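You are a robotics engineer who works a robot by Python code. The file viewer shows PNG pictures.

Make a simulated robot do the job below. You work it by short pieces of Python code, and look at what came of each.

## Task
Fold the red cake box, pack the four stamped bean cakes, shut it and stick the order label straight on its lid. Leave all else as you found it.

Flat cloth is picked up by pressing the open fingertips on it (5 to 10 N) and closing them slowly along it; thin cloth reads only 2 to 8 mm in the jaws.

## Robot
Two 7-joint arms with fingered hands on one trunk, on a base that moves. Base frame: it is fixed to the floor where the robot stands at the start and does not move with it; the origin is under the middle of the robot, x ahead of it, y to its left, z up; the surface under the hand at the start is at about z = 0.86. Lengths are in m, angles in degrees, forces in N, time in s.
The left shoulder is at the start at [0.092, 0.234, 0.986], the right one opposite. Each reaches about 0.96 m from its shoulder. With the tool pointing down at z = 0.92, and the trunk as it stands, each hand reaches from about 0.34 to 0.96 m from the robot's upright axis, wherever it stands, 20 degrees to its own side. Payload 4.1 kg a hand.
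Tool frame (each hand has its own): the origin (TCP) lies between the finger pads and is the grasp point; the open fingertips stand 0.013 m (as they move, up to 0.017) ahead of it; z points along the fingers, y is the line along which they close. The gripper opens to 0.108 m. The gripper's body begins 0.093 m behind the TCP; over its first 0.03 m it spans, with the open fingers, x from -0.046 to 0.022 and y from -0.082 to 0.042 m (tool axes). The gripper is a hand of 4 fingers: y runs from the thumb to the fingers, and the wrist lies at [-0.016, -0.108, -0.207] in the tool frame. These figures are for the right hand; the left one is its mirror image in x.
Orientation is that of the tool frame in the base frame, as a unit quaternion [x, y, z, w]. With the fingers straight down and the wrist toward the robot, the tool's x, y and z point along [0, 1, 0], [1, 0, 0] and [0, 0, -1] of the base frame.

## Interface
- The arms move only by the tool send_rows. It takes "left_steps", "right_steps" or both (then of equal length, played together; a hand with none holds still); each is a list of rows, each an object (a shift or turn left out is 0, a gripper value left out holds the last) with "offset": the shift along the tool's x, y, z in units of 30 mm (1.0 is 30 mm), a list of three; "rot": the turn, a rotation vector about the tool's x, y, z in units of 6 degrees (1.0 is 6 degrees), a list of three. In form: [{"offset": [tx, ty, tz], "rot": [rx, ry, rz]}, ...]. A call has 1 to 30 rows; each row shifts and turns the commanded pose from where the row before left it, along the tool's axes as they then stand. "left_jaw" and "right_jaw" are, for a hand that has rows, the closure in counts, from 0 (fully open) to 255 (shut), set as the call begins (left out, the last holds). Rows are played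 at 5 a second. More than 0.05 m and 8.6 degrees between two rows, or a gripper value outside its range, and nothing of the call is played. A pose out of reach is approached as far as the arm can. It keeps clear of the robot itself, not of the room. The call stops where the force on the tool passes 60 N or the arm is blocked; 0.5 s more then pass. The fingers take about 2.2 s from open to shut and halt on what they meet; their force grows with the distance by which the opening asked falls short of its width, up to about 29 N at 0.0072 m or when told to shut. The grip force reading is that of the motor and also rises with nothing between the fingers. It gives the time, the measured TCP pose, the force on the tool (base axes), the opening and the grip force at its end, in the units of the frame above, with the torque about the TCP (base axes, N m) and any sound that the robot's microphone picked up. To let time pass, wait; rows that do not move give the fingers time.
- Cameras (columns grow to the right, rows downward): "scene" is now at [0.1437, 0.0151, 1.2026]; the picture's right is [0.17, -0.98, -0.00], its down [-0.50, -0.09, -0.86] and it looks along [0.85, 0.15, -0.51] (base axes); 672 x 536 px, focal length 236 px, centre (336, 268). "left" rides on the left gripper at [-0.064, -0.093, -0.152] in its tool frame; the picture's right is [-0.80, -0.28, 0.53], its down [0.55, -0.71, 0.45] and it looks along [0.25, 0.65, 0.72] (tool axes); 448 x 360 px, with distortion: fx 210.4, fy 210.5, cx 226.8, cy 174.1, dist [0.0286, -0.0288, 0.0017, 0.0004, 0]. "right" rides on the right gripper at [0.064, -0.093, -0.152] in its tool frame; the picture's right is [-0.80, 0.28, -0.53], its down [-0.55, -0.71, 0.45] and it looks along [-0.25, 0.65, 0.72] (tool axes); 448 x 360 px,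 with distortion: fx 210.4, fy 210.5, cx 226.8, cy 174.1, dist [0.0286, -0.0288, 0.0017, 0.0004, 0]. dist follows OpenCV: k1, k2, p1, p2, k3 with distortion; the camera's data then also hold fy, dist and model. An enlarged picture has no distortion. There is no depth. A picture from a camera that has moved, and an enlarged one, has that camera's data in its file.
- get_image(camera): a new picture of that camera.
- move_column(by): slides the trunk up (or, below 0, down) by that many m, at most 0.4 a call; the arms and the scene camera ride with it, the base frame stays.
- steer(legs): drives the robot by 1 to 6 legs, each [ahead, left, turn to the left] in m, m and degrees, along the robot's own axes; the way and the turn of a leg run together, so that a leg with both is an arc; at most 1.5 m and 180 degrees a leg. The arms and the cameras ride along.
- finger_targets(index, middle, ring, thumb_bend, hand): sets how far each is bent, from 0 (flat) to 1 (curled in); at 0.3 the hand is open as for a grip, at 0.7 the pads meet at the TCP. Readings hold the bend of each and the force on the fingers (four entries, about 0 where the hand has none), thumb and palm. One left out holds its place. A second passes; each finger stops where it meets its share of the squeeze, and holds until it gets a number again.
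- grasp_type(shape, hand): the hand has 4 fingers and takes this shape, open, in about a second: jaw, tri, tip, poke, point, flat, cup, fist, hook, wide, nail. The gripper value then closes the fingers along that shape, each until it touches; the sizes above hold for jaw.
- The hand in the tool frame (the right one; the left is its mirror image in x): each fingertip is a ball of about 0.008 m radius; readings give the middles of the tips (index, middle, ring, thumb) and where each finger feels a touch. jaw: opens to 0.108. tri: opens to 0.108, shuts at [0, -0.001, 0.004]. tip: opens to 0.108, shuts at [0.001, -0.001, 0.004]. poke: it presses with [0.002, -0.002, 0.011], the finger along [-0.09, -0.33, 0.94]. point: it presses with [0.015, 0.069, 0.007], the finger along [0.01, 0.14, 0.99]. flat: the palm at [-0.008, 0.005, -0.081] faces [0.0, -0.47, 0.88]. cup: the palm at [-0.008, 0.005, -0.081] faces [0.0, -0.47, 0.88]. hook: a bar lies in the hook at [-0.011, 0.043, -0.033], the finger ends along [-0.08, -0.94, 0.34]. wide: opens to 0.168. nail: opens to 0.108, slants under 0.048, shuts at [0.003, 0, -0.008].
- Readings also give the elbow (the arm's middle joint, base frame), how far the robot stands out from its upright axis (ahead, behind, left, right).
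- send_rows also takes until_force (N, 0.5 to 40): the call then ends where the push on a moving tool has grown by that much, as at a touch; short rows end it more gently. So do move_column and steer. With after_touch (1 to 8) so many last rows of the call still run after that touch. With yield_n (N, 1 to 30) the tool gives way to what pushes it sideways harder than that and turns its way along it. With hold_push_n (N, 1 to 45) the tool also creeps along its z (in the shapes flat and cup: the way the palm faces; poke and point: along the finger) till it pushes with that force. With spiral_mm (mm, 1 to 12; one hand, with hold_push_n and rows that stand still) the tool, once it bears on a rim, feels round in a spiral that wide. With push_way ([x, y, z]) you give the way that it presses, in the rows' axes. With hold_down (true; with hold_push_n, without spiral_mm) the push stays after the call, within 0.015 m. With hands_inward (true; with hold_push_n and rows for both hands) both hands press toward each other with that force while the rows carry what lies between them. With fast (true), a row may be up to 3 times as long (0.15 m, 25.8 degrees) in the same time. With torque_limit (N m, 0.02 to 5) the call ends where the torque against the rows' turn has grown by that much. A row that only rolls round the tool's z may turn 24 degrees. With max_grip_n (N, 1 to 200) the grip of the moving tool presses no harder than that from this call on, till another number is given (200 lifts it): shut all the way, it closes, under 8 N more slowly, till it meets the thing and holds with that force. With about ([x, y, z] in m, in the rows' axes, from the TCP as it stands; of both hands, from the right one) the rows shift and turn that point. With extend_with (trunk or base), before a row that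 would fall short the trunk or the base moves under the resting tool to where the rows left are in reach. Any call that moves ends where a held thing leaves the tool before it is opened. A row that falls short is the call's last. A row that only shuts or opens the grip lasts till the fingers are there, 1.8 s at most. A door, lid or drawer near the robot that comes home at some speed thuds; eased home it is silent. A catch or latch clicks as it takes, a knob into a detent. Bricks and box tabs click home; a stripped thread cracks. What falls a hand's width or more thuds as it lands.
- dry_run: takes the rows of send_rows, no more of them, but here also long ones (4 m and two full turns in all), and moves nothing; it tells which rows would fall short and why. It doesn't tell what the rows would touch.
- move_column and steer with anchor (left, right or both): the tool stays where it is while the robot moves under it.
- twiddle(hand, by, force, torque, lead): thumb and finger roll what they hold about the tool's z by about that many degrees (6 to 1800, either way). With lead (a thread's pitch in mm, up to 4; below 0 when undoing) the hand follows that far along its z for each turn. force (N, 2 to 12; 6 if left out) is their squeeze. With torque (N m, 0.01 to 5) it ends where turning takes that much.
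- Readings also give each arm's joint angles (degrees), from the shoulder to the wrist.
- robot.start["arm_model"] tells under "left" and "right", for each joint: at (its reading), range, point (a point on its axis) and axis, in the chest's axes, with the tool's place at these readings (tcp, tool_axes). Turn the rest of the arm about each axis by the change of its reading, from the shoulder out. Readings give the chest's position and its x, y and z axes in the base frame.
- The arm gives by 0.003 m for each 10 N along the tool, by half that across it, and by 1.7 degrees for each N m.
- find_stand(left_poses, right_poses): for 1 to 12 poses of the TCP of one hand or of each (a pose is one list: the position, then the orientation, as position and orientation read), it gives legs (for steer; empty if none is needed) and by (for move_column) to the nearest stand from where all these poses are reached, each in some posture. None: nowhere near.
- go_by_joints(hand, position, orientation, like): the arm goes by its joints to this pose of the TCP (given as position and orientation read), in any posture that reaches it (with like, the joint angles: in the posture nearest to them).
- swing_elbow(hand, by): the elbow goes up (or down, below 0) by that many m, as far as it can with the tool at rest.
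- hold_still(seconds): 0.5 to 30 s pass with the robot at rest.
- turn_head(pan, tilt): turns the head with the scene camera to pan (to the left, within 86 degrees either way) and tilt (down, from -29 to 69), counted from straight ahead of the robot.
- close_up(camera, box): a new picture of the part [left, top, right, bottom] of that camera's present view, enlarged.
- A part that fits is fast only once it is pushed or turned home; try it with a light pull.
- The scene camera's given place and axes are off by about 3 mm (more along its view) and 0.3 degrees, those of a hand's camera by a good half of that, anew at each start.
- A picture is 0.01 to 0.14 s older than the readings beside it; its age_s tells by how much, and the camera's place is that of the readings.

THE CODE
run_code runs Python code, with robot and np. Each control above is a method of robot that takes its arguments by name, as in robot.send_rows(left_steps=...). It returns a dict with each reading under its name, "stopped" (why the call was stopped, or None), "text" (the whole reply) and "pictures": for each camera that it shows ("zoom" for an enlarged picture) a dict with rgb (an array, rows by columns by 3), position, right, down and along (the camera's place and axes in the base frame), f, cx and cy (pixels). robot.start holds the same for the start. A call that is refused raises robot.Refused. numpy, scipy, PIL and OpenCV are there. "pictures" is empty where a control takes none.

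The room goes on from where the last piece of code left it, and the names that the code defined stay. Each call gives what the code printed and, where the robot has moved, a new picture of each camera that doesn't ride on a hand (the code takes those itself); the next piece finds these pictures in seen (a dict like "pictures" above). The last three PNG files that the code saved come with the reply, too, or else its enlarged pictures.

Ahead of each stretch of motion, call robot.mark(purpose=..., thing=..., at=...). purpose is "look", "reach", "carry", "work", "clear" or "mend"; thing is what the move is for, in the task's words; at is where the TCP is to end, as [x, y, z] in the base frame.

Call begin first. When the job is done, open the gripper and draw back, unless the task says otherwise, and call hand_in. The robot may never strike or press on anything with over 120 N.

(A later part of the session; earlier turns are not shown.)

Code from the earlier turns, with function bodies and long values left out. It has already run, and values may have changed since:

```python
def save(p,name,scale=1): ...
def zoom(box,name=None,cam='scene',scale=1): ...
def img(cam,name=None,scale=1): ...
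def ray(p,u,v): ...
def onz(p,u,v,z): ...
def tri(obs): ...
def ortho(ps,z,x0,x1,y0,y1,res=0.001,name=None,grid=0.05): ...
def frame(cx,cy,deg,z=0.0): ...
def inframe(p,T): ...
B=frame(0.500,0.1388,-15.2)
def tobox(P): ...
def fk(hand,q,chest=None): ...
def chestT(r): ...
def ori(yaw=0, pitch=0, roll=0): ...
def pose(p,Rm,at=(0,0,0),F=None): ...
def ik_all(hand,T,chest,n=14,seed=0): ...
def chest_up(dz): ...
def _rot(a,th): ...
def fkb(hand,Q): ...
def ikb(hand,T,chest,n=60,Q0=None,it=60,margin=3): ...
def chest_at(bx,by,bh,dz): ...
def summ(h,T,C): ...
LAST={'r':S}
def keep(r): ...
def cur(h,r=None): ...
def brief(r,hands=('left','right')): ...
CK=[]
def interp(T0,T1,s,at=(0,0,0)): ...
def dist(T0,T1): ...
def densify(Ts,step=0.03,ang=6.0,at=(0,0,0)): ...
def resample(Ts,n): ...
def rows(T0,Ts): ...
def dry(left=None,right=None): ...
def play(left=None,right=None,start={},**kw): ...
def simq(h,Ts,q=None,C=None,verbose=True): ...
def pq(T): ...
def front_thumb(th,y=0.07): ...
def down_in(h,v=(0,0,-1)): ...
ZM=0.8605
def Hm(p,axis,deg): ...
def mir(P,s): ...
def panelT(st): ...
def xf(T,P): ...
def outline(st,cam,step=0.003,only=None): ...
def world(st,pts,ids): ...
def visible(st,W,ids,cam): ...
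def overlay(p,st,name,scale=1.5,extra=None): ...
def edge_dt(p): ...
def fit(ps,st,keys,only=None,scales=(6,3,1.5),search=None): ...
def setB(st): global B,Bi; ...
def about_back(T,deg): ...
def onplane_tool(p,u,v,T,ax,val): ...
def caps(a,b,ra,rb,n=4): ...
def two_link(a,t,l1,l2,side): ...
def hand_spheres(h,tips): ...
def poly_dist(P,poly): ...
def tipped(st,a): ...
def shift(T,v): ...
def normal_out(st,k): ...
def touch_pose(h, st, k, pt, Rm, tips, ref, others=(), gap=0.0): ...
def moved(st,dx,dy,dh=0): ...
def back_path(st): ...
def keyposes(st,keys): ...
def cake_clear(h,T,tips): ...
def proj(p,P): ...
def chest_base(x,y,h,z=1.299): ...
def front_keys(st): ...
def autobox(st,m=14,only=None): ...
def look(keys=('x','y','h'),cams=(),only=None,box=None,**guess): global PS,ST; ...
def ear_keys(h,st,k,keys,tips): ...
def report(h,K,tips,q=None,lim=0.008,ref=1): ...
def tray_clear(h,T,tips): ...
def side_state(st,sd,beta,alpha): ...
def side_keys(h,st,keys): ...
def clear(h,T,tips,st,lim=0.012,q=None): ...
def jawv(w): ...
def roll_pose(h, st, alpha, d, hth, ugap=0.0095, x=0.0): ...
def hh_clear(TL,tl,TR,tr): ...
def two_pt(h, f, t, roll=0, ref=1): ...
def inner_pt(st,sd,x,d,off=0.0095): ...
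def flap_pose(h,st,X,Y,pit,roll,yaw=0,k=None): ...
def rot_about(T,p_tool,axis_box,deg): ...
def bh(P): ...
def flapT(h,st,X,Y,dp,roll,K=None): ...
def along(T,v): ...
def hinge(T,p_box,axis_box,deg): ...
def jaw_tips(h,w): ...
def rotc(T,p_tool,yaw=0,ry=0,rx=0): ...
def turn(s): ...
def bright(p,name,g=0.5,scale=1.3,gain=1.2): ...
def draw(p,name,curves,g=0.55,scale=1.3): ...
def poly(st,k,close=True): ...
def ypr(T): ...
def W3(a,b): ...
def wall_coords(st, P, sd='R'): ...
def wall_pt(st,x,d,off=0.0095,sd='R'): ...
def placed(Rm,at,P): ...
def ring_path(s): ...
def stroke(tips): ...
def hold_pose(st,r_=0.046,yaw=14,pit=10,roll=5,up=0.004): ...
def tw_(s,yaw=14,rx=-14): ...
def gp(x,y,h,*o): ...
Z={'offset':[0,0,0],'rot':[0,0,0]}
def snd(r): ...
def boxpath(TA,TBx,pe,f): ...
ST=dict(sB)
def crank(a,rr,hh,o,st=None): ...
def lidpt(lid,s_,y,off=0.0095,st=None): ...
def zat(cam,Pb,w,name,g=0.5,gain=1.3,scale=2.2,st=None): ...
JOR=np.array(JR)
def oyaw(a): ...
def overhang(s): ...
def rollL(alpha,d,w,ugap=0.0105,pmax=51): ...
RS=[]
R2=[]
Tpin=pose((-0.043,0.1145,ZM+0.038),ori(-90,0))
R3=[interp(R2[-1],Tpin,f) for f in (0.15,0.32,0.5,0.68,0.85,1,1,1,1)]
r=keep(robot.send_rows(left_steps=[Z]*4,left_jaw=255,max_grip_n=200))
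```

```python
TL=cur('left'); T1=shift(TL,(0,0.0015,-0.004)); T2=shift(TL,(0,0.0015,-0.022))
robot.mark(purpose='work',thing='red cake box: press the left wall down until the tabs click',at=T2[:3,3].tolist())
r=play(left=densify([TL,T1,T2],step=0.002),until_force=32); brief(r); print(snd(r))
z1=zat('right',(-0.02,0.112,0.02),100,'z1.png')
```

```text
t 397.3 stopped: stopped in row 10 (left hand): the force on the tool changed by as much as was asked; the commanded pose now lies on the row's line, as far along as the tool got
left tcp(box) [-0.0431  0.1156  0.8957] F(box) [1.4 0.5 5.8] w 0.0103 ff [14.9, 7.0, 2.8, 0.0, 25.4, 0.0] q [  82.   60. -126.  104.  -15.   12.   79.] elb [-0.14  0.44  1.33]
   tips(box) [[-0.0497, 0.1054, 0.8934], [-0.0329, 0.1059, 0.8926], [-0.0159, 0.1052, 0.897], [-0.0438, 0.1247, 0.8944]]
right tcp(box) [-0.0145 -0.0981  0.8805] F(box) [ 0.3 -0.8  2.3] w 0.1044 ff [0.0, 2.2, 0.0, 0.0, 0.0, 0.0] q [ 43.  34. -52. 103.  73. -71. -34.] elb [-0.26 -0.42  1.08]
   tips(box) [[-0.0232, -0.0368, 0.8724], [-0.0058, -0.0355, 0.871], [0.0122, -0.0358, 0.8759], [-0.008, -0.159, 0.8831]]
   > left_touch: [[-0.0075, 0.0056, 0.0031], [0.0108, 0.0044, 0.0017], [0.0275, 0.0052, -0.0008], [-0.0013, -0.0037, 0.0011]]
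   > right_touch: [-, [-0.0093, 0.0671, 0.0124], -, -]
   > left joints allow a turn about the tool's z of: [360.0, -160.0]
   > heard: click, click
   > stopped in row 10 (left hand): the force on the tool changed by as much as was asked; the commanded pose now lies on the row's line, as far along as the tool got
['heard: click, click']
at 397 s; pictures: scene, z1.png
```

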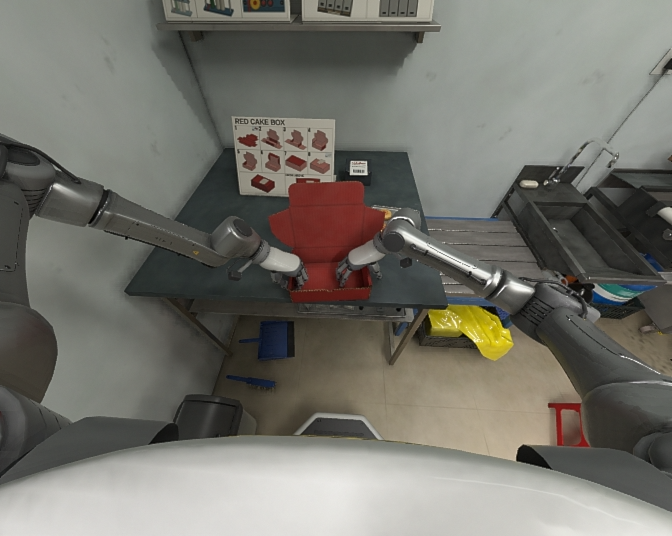

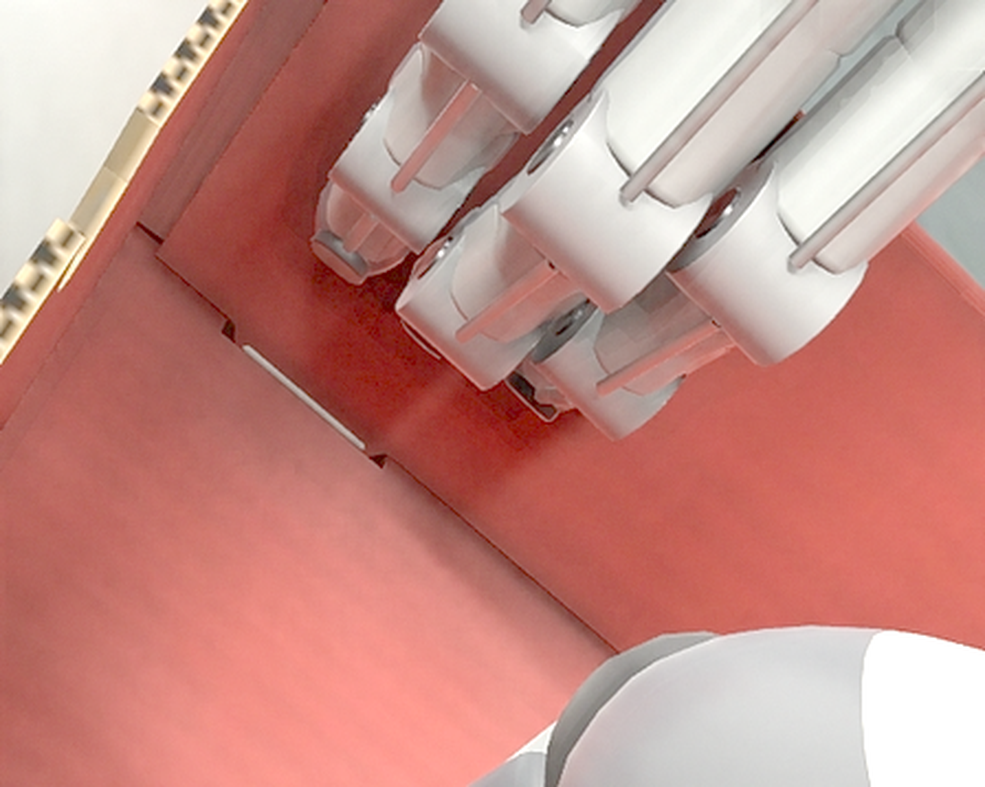

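```python
ST.update(sL=88,iL=92,oL=90,eFL=90,eKL=90,K=85,lid=-3.5)
TR=cur('right'); TL=cur('left')
b1=shift(TR,(0,-0.012,0.05)); b2=pose((-0.03,-0.17,ZM+0.125),ori(75,0))
for f in (0.3,0.6,1): print(clear('right',interp(b1,b2,f),JOR,ST,0.015))
robot.mark(purpose='clear',thing='red cake box: right hand out of the box',at=b2[:3,3].tolist())
```

```text
[]
[]
[]
at 397 s; pictures: none, as the robot has not moved
```

```python
PR_=densify([TR,b1,b2],step=0.022,ang=6)
r=play(left=[shift(TL,(0,0,0.001))],right=PR_); brief(r); print(snd(r))
look(keys=('x','y','h','F','K','lid'),cams=('right',))
zs=zoom([372,195,432,255],'z.png',scale=1.6)
```

```text
t 399.2 stopped: None
left tcp(box) [-0.0435  0.1152  0.8971] F(box) [ 0.  -0.1 -0.4] w 0.0107 ff [17.6, 7.5, 2.6, 0.1, 24.0, 0.1] q [  82.   60. -126.  105.  -15.   12.   79.] elb [-0.14  0.44  1.33]
   tips(box) [[-0.0454, 0.1045, 0.8948], [-0.033, 0.1057, 0.8949], [-0.0164, 0.1084, 0.8982], [-0.0443, 0.1235, 0.8968]]
right tcp(box) [-0.0325 -0.1703  0.9854] F(box) [ 0.8 -0.2 -0.3] w 0.1044 ff [0.0, 0.0, 0.1, 0.0, 0.0, 0.0] q [ 40.  47. -40. 119.  76. -72. -18.] elb [-0.3  -0.5   1.12]
   tips(box) [[-0.0254, -0.1084, 0.9815], [-0.007, -0.1128, 0.9808], [0.0092, -0.1166, 0.9848], [-0.0416, -0.2309, 0.9838]]
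   > left_touch: [[-0.0016, 0.0082, 0.0034], [0.0086, 0.0054, 0.0013], [0.0264, 0.0021, -0.0007], [-0.0004, -0.0029, 0.0015]]
   > left joints allow a turn about the tool's z of: [360.0, -160.0]
   > right joints allow a turn about the tool's z of: [100.0, -180.0]
[]
fit {'x': 0.4384, 'y': -0.05, 'h': 4.3, 'F': 89.0, 'K': 80.4, 'lid': 2.3} inl 0.71
at 399 s; pictures: scene, a.png, b.png, z.png
```

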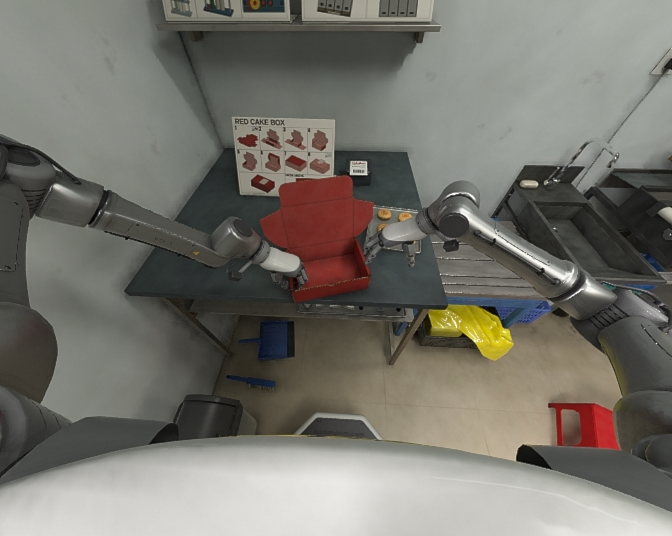

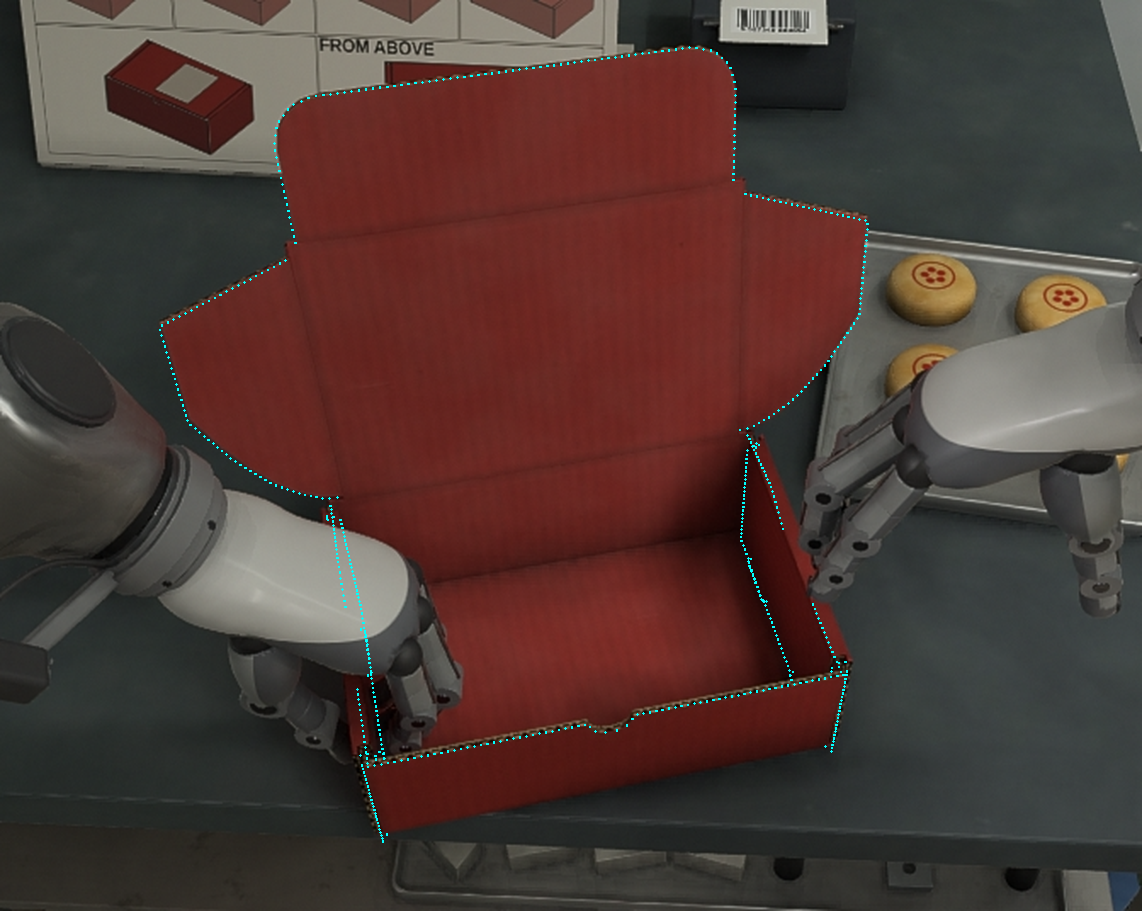

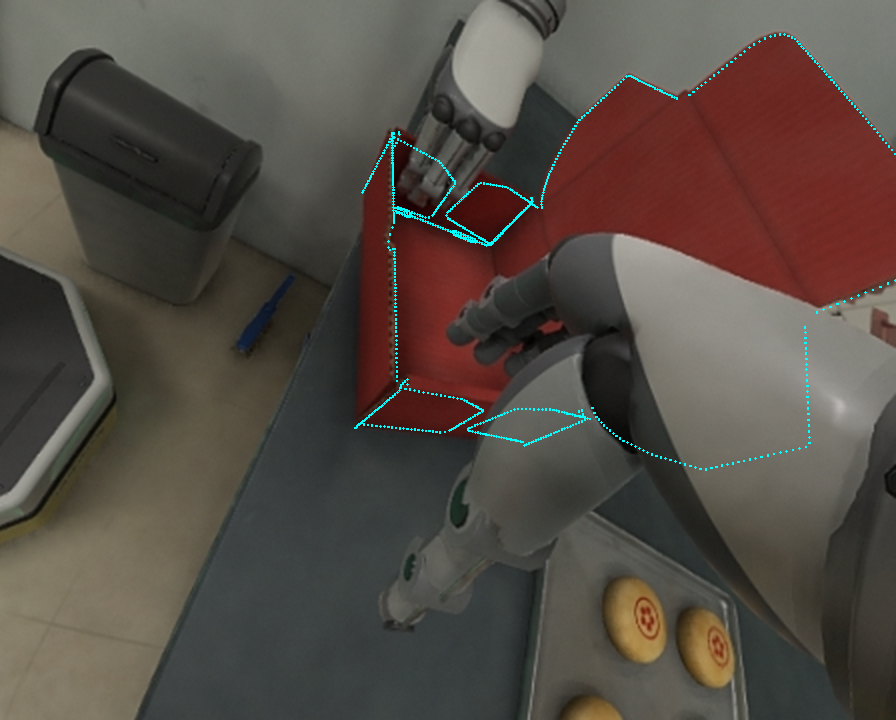

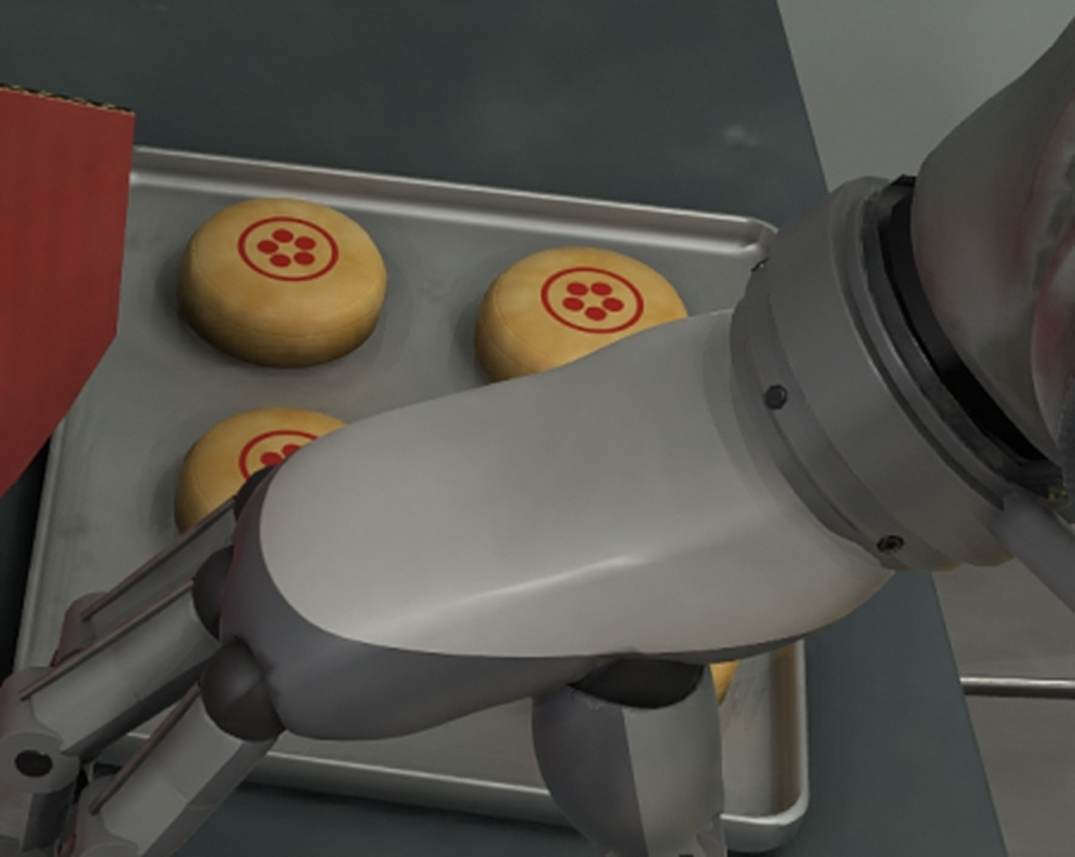

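```python
TLb=cur('left')
robot.mark(purpose='carry',thing='red cake box: onto the table, nearer the cakes',at=[0.506,0.096,0.897])
r=keep(robot.steer(legs=[[0.13,0,6]])); brief(r); print(snd(r), r['robot x, y, heading'])
D=cur('left')@np.linalg.inv(TLb); Tb=D@frame(ST['x'],ST['y'],ST['h'],ZM)
look(keys=('x','y','h'),cams=('right',),x=Tb[0,3],y=Tb[1,3],h=float(np.degrees(np.arctan2(Tb[1,0],Tb[0,0]))),F=87,K=84,lid=-2)
```

```text
t 401.2 stopped: None
left tcp(box) [0.0818 0.1462 0.8972] F(box) [-0.9  0.3  2.9] w 0.0104 ff [17.4, 7.4, 2.2, 0.0, 23.8, 0.0] q [  82.   60. -126.  105.  -15.   12.   79.] elb [0.01 0.48 1.33]
   tips(box) [[0.0791, 0.1356, 0.8949], [0.0915, 0.1359, 0.895], [0.1083, 0.1373, 0.8983], [0.0814, 0.1553, 0.8967]]
right tcp(box) [ 0.0727 -0.1386  0.9854] F(box) [-0.3  0.3 -0.8] w 0.1044 ff [0.0, 0.0, 0.0, 0.0, 0.1, 0.1] q [ 40.  47. -40. 119.  76. -72. -18.] elb [-0.22 -0.45  1.12]
   tips(box) [[0.0849, -0.0775, 0.9815], [0.1029, -0.0834, 0.9808], [0.1187, -0.0885, 0.9849], [0.0587, -0.1983, 0.9838]]
   > left_touch: [[-0.0022, 0.0066, 0.0034], [0.0072, 0.0058, 0.0026], [0.0259, 0.0002, -0.0018], [-0.0003, -0.0038, 0.0017]]
[] [-0.0221, -0.0104, -5.8]
fit {'x': 0.5725, 'y': -0.0059, 'h': 10.3} inl 0.69
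at 401 s; pictures: scene, a.png, b.png
```

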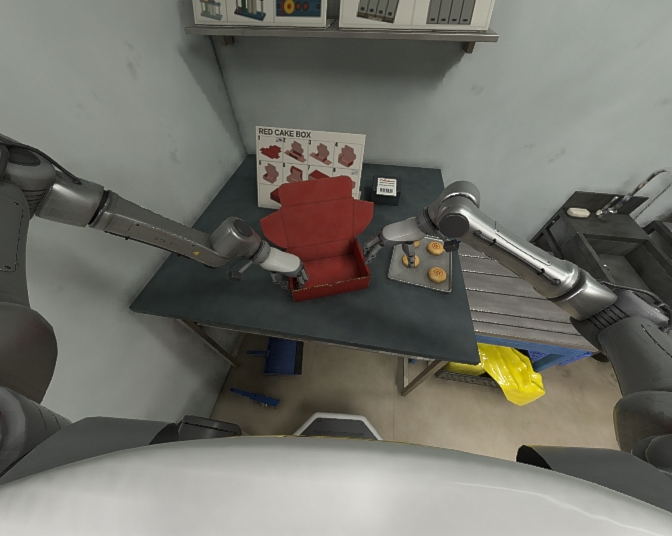

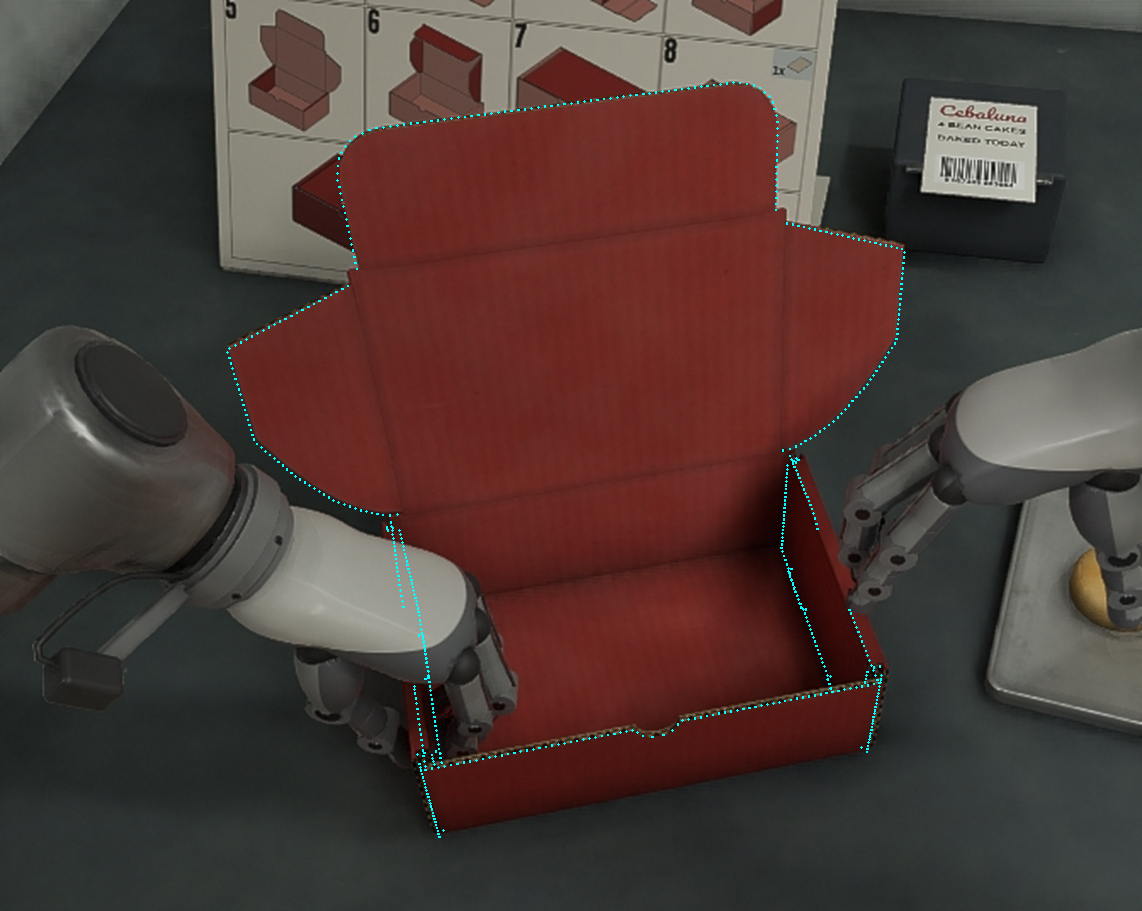

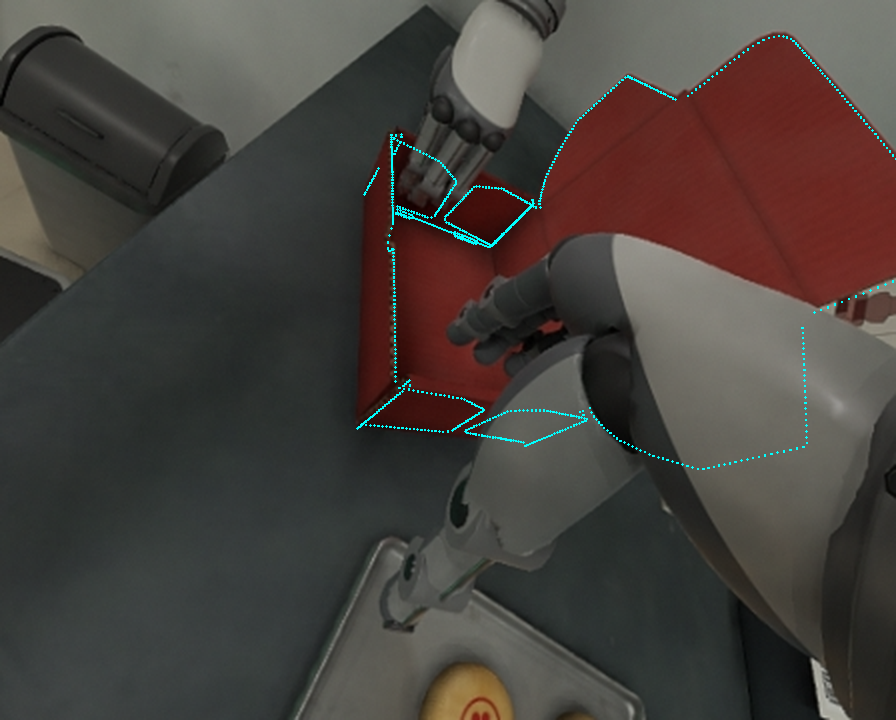

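```python
print(CK)
zs=zoom([385,228,465,296])
def ring_(c,r_,z): return np.array([[c[0]+r_*np.cos(t),c[1]+r_*np.sin(t),z] for t in np.linspace(0,2*np.pi,40)])
draw(zs,'z.png',[(ring_(c,0.029,0.875),'cyan') for c in CK]+[(ring_(c,0.013,0.889),'blue') for c in CK],g=0.8,scale=1.8)
pr=img('right'); print(proj(pr,np.array([[c[0],c[1],0.88] for c in CK])))
zr=zoom([180,270,330,360],cam='right')
draw(zr,'zr.png',[(ring_(c,0.029,0.875),'cyan') for c in CK]+[(ring_(c,0.013,0.889),'blue') for c in CK],g=0.8,scale=2.4)
```

```text
[array([ 0.7042, -0.3203,  0.8857]), array([ 0.6671, -0.3963,  0.8888]), array([ 0.6149, -0.2951,  0.8885]), array([ 0.5495, -0.3668,  0.8886])]
[[296.6209 388.3872]
 [274.8715 478.1752]
 [238.3461 364.2661]
 [173.0477 459.5345]]
at 401 s; pictures: z.png, zr.png
```

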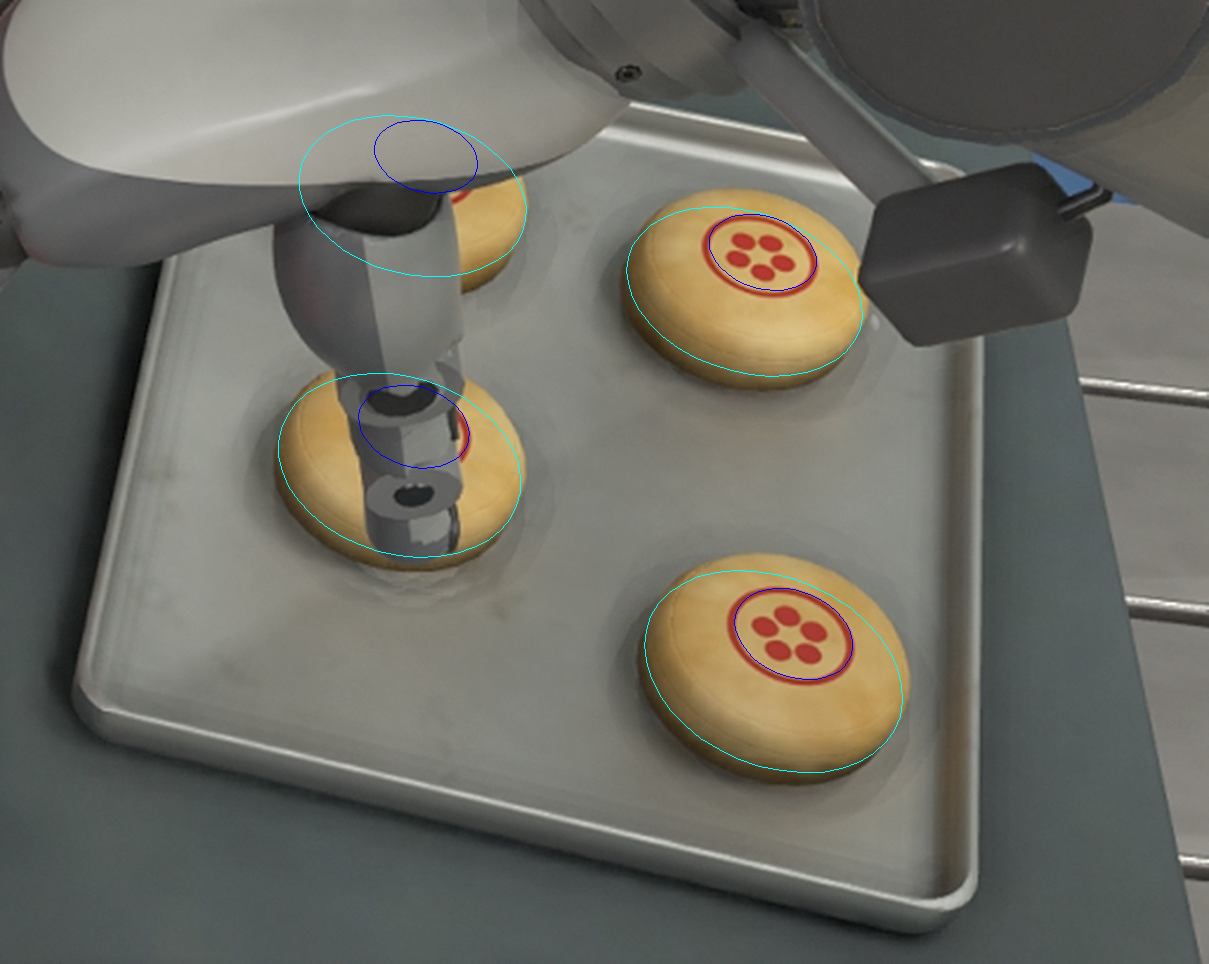

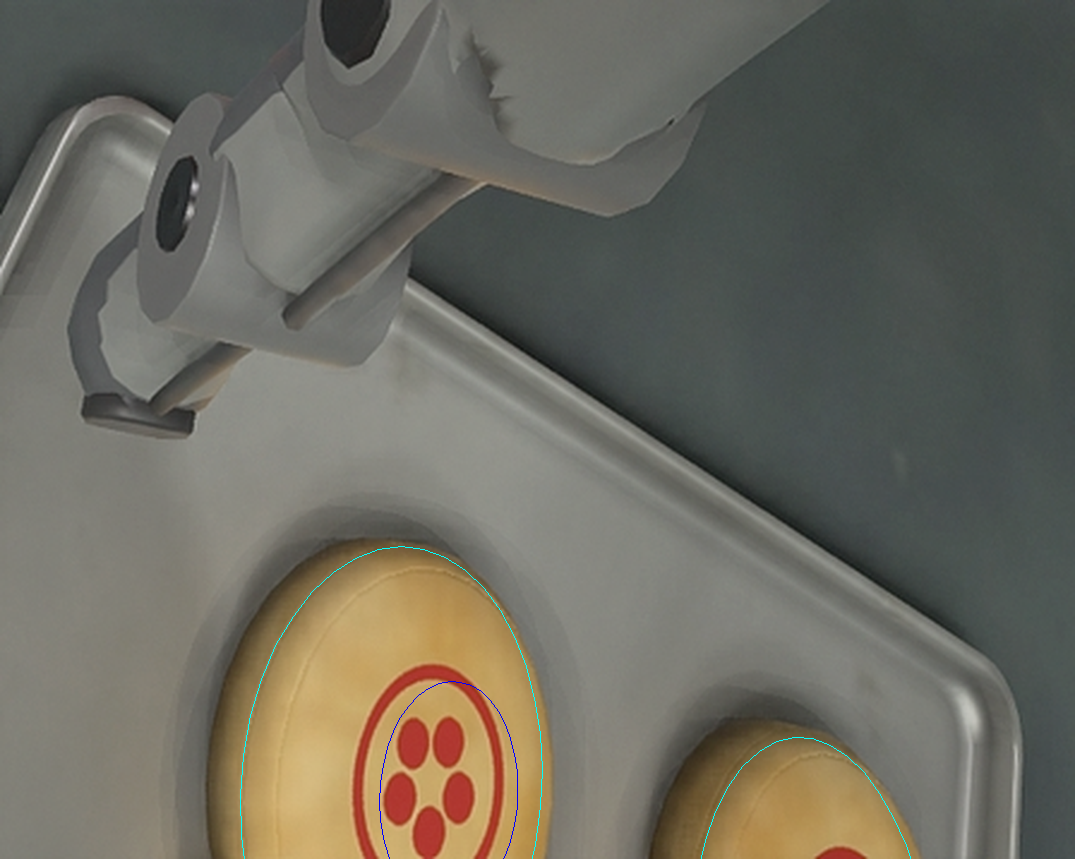

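```python
CKc=[np.array([c[0]-0.001,c[1]+0.0005]) for c in CK]
TRAY=np.array([(0.548,-0.202),(0.482,-0.39),(0.70,-0.47),(0.778,-0.283)])
def cake_d(W,rad,c,ztop):
    # rounded cake: disc radius .0185 swollen by .011
    dr=np.maximum(np.hypot(W[:,0]-c[0],W[:,1]-c[1])-0.0185,0); dz=np.maximum(W[:,2]-(ztop-0.011),0)
    return float((np.hypot(dr,dz)-0.011-rad).min())
def rim_d(W,rad):
    out=9
    for a,b in zip(TRAY,np.roll(TRAY,-1,0)):
        t=np.clip((W[:,:2]-a)@(b-a)/((b-a)@(b-a)),0,1); d=np.linalg.norm(W[:,:2]-a-t[:,None]*(b-a),axis=1)
        out=min(out,(np.hypot(np.maximum(d-0.008,0),np.maximum(W[:,2]-0.875,0))-rad).min())
    return float(out)
I4=np.eye(4); ZG=0.8775
def pickT(i,yaw,z=ZG): return pose((CKc[i][0],CKc[i][1],z),ori(yaw,0),at=(-0.001,0,0),F=I4)
Sp,N=hand_spheres('right',jaw_tips('right',0.080))
C=chestT(LAST['r']); q0=LAST['r']['right_joint angles']
left_=[0,1,2,3]
for i in (2,3,0,1):
    left_.remove(i); out=[]
    for yaw in (0,15,30,45,60,75,90):
        T=pickT(i,yaw); W=xf(T,Sp[:,:3]); m=min([cake_d(W,Sp[:,3],CKc[j],0.887) for j in left_]+[0.05]); Q,el=ikb('right',T,C,Q0=[q0])
        out.append((yaw,round(m*1000),round(rim_d(W,Sp[:,3])*1000),int(Q[0][3]) if len(Q) else None, int(Q[0][5]) if len(Q) else None))
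    print(i,out)
Sp2,N2=hand_spheres('right',jaw_tips('right',0.069))
ST.update(F=87,K=85)
def place_clear(x,y,yaw,others):
    T=pose((x,y,ZM+0.0185),ori(yaw,0),at=(-0.001,0,0)); W=xf(T,Sp2[:,:3])
    cl=[c for c in clear('right',T,jaw_tips('right',0.069),ST,0.02) if c[1] not in('floor','table')]
    m=min([cake_d(W,Sp2[:,3],xf(B,np.array([o[0],o[1],0]))[:2],0.888) for o in others]+[0.05])
    return (cl[0] if cl else (20,)),round(m*1000)
done=[]
for x,y in ((0.030,0.038),(-0.038,0.038),(0.030,-0.044),(-0.038,-0.044)):
    print((x,y),[(yaw,)+place_clear(x,y,yaw,done) for yaw in (65,78,90,102)]); done.append((x,y))
```

```text
2 [(0, 4, 24, 102, -71), (15, 0, 15, 101, -63), (30, 5, 7, 100, -59), (45, 9, 3, 96, -58), (60, 12, 1, 91, -61), (75, 21, 0, 83, -67), (90, 32, -4, 75, -75)]
3 [(0, 31, -5, 111, -68), (15, 28, -1, 111, -60), (30, 31, -8, 108, -55), (45, 40, -8, 105, -56), (60, 50, -8, 99, -60), (75, 50, -8, 93, -67), (90, 50, -8, 86, -75)]
0 [(0, 35, -8, 82, -63), (15, 23, -6, 81, -58), (30, 11, -6, 78, -56), (45, 1, -4, 72, -58), (60, -2, -5, 62, -63), (75, 1, -6, 48, -72), (90, 10, -6, None, None)]
1 [(0, 50, -6, 87, -61), (15, 50, -6, 86, -56), (30, 50, -6, 82, -55), (45, 50, -3, 75, -59), (60, 50, -5, 66, -65), (75, 50, -5, 54, -74), (90, 50, -1, 35, -85)]
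(0.03, 0.038) [(65, (-9, 'K', 'ring'), 50), (78, (0, 'K', 'ring'), 50), (90, (2, 'iL', 'middle'), 50), (102, (-18, 'tuck', 'wrist'), 50)]
(-0.038, 0.038) [(65, (0, 'F', 'thumb'), 0), (78, (6, 'iL', 'middle'), 11), (90, (2, 'iL', 'middle'), 22), (102, (2, 'iL', 'middle'), 32)]
(0.03, -0.044) [(65, (-9, 'K', 'ring'), 2), (78, (-7, 'iR', 'thumb'), 0), (90, (-9, 'iR', 'thumb'), 0), (102, (-13, 'dR', 'wrist'), -2)]
(-0.038, -0.044) [(65, (-2, 'iR', 'thumb'), 0), (78, (-7, 'iR', 'thumb'), 0), (90, (-9, 'iR', 'thumb'), 0), (102, (-8, 'iR', 'thumb'), -2)]
at 401 s; pictures: none, as the robot has not moved
```

```python
def P_(u,v,z=0.875,s=1.8,p=zs): return np.array(onz(p,(u/s,v/s),z))[:2]
def inter(a,b,c,d):
    t=np.linalg.solve(np.array([b-a,c-d]).T,c-a)[0]; return a+t*(b-a)
Lf=(P_(105,712),P_(900,900)); Lr=(P_(972,870),P_(980,350)); Ll=(P_(84,670),P_(168,265)); Lb=(P_(630,106),P_(935,166))
TRAY=np.array([inter(*Ll,*Lf),inter(*Lf,*Lr),inter(*Lr,*Lb),inter(*Lb,*Ll)]); print(TRAY.round(3))
def rim_d(W,rad):
    out=9
    for a,b in zip(TRAY,np.roll(TRAY,-1,0)):
        t=np.clip((W[:,:2]-a)@(b-a)/((b-a)@(b-a)),0,1); d=np.linalg.norm(W[:,:2]-a-t[:,None]*(b-a),axis=1)
        out=min(out,(np.hypot(np.maximum(d-0.003,0),np.maximum(W[:,2]-0.875,0))-rad).min())
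    return float(out)
WO=0.075
Sp,N=hand_spheres('right',jaw_tips('right',WO))
left_=[0,1,2,3]
for i in (2,3,0,1):
    left_.remove(i); out=[]
    for yaw in (-15,0,15,30,45,60,75):
        T=pickT(i,yaw); W=xf(T,Sp[:,:3]); m=min([cake_d(W,Sp[:,3],CKc[j],0.887) for j in left_]+[0.05]); Q,el=ikb('right',T,C,Q0=[q0])
        out.append((yaw,round(m*1000),round(rim_d(W,Sp[:,3])*1000),int(Q[0][3]) if len(Q) else None))
    print(i,out)
def placeT(x,y,yaw,pit,dh=0): return pose((x,y,ZM+0.0013+0.0165+0.001+0.02*np.sin(np.radians(abs(pit)))+dh),ori(yaw,pit),at=(-0.001,0,0))
def place_clear(x,y,yaw,pit,others,w=0.069):
    T=placeT(x,y,yaw,pit); Sp2,_=hand_spheres('right',jaw_tips('right',w)); W=xf(T,Sp2[:,:3])
    cl=[c for c in clear('right',T,jaw_tips('right',w),ST,0.02) if c[1] not in('floor','table')]
    m=min([cake_d(W,Sp2[:,3],xf(B,np.array([o[0],o[1],0]))[:2],0.888) for o in others]+[0.05])
    return cl[:2],round(m*1000)
done=[]
for x,y,pit in ((0.030,0.042,8),(-0.038,0.043,8),(0.030,-0.043,-10),(-0.038,-0.044,-10)):
    print((x,y))
    for yaw in (80,86,92): print('   ',yaw,place_clear(x,y,yaw,pit,done))
    done.append((x,y))
```

```text
Traceback (most recent call last):
  File "code194", line 4, in <module>
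    Lf=(P_(105,712),P_(900,900)); Lr=(P_(972,870),P_(980,350)); Ll=(P_(84,670),P_(168,265)); Lb=(P_(630,106),P_(935,166))
        ~~^^^^^^^^^
  File "code194", line 1, in P_
    def P_(u,v,z=0.875,s=1.8,p=zs): return np.array(onz(p,(u/s,v/s),z))[:2]
                                                    ~~~^^^^^^^^^^^^^^^
TypeError: onz() missing 1 required positional argument: 'z'
at 401 s; pictures: none, as the robot has not moved
```

```python
def P_(u,v,z=0.875,s=1.8,p=zs): return np.array(onz(p,u/s,v/s,z))[:2]
def inter(a,b,c,d):
    t=np.linalg.solve(np.array([b-a,c-d]).T,c-a)[0]; return a+t*(b-a)
Lf=(P_(105,712),P_(900,900)); Lr=(P_(972,870),P_(980,350)); Ll=(P_(84,670),P_(168,265)); Lb=(P_(630,106),P_(935,166))
TRAY=np.array([inter(*Ll,*Lf),inter(*Lf,*Lr),inter(*Lr,*Lb),inter(*Lb,*Ll)]); print(TRAY.round(3))
def rim_d(W,rad):
    out=9
    for a,b in zip(TRAY,np.roll(TRAY,-1,0)):
        t=np.clip((W[:,:2]-a)@(b-a)/((b-a)@(b-a)),0,1); d=np.linalg.norm(W[:,:2]-a-t[:,None]*(b-a),axis=1)
        out=min(out,(np.hypot(np.maximum(d-0.003,0),np.maximum(W[:,2]-0.875,0))-rad).min())
    return float(out)
WO=0.075
Sp,N=hand_spheres('right',jaw_tips('right',WO))
left_=[0,1,2,3]
for i in (2,3,0,1):
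    left_.remove(i); out=[]
    for yaw in (-15,0,15,30,45,60,75):
        T=pickT(i,yaw); W=xf(T,Sp[:,:3]); m=min([cake_d(W,Sp[:,3],CKc[j],0.887) for j in left_]+[0.05]); Q,el=ikb('right',T,C,Q0=[q0])
        out.append((yaw,round(m*1000),round(rim_d(W,Sp[:,3])*1000),int(Q[0][3]) if len(Q) else None))
    print(i,out)
def placeT(x,y,yaw,pit,dh=0): return pose((x,y,ZM+0.0013+0.0165+0.001+0.02*np.sin(np.radians(abs(pit)))+dh),ori(yaw,pit),at=(-0.001,0,0))
def place_clear(x,y,yaw,pit,others,w=0.069):
    T=placeT(x,y,yaw,pit); Sp2,_=hand_spheres('right',jaw_tips('right',w)); W=xf(T,Sp2[:,:3])
    cl=[c for c in clear('right',T,jaw_tips('right',w),ST,0.02) if c[1] not in('floor','table')]
    m=min([cake_d(W,Sp2[:,3],xf(B,np.array([o[0],o[1],0]))[:2],0.888) for o in others]+[0.05])
    return cl[:2],round(m*1000)
done=[]
for x,y,pit in ((0.030,0.042,8),(-0.038,0.043,8),(0.030,-0.043,-10),(-0.038,-0.044,-10)):
    print((x,y))
    for yaw in (80,86,92): print('   ',yaw,place_clear(x,y,yaw,pit,done))
    done.append((x,y))
```

```text
[[ 0.547 -0.204]
 [ 0.481 -0.39 ]
 [ 0.704 -0.471]
 [ 0.77  -0.283]]
2 [(-15, 8, 34, 100), (0, 6, 27, 102), (15, 2, 18, 101), (30, 6, 11, 100), (45, 11, 7, 96), (60, 14, 6, 91), (75, 22, 5, 83)]
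3 [(-15, 34, 0, 111), (0, 33, 3, 111), (15, 29, 5, 111), (30, 32, -3, 108), (45, 41, -8, 105), (60, 50, -8, 99), (75, 50, -8, 93)]
0 [(-15, 46, -6, 80), (0, 35, -7, 82), (15, 23, -7, 81), (30, 12, -7, 78), (45, 3, -4, 72), (60, -1, 0, 62), (75, 2, -1, 48)]
1 [(-15, 50, 2, 87), (0, 50, -2, 87), (15, 50, -3, 86), (30, 50, 0, 82), (45, 50, 4, 75), (60, 50, 1, 66), (75, 50, 2, 54)]
(0.03, 0.042)
    80 ([(4, 'K', 'ring'), (4, 'lid', 'ring')], 50)
    86 ([(6, 'iL', 'middle'), (6, 'sL', 'middle')], 50)
    92 ([(2, 'dR', 'wrist'), (2, 'lid', 'wrist')], 50)
(-0.038, 0.043)
    80 ([(6, 'iL', 'middle'), (7, 'sL', 'middle')], 15)
    86 ([(5, 'iL', 'middle'), (5, 'sL', 'middle')], 20)
    92 ([(3, 'iL', 'middle'), (4, 'sL', 'middle')], 25)
(0.03, -0.043)
    80 ([(0, 'K', 'ring'), (2, 'lid', 'palm')], 2)
    86 ([(5, 'lid', 'palm'), (6, 'K', 'ring')], 1)
    92 ([(6, 'iR', 'thumb'), (6, 'lid', 'wrist')], -1)
(-0.038, -0.044)
    80 ([(6, 'iR', 'thumb'), (6, 'sR', 'thumb')], 4)
    86 ([(5, 'iR', 'thumb'), (5, 'sR', 'thumb')], 3)
    92 ([(5, 'iR', 'thumb'), (5, 'sR', 'thumb')], 1)
at 401 s; pictures: none, as the robot has not moved
```

```python
TR=cur('right'); TL=cur('left')
Tg=pickT(2,55); Tg_up=Tg.copy(); Tg_up[2,3]+=0.045
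PR_=densify([TR,Tg_up],step=0.025,ang=5); print(len(PR_))
PL_=[TL]*4+[rot_about(TL,np.array([0,0,0.003]),(0,0,1),-a) for a in (2,5,8,11,13.5,15)]
dry(left=PL_,right=PR_+[PR_[-1]]*(len(PL_)-len(PR_)))
robot.mark(purpose='reach',thing='bean cake (near left)',at=Tg[:3,3].tolist())
r=play(left=PL_,right=PR_,right_jaw=jawv(WO)); brief(r)
D=cur('left')@np.linalg.inv(TL); Tb=D@frame(ST['x'],ST['y'],ST['h'],ZM)
look(keys=('x','y','h'),cams=('left',),x=Tb[0,3],y=Tb[1,3],h=float(np.degrees(np.arctan2(Tb[1,0],Tb[0,0]))),F=87,K=84,lid=-2)
pr=img('right')
draw(pr,'zr.png',[(ring_(c,0.0295,0.874),'cyan') for c in CKc]+[(ring_(c,0.014,0.887),'blue') for c in CKc],g=0.8,scale=2.4)
```

```text
7
every row is in reach
left fingertips at the last pose, as now bent (base frame): [[0.505, 0.092, 0.894], [0.517, 0.09, 0.895], [0.534, 0.088, 0.898], [0.511, 0.111, 0.896]]
right fingertips at the last pose, as now bent (base frame): [[0.64, -0.238, 0.918], [0.656, -0.249, 0.918], [0.67, -0.258, 0.922], [0.583, -0.348, 0.92]]
t 403.9 stopped: None
left tcp(box) [-0.0433  0.117   0.8975] F(box) [ 0.3  0.4 -0.2] w 0.01 ff [17.2, 4.9, 2.7, 0.0, 24.7, 0.0] q [  83.   57. -125.   99.  -18.   25.   71.] elb [-0.07  0.44  1.33]
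   tips(box) [[-0.0523, 0.1091, 0.8948], [-0.0379, 0.1039, 0.8953], [-0.0222, 0.0979, 0.8989], [-0.0404, 0.1257, 0.897]]
right tcp(box) [-0.0134 -0.29    0.9205] F(box) [0.1 0.3 0.3] w 0.0748 ff [0.1, 0.0, 0.0, 0.0, 0.0, 0.0] q [ 37.  47. -38.  98.  72. -64. -21.] elb [-0.42 -0.44  1.11]
   tips(box) [[0.0124, -0.252, 0.9163], [0.0258, -0.2648, 0.9162], [0.0384, -0.2762, 0.9208], [-0.0409, -0.3246, 0.9173]]
   > left_touch: [[-0.0063, 0.0071, 0.0027], [0.0087, 0.0054, 0.0024], [0.0267, 0.0028, -0.0008], [0.0006, -0.0044, 0.001]]
   > left joints allow a turn about the tool's z of: [270.0, -170.0]
   > right joints allow a turn about the tool's z of: [160.0, -160.0]
fit {'x': 0.5371, 'y': -0.0217, 'h': -7.8} inl 0.56
at 404 s; pictures: scene, a.png, b.png, zr.png
```

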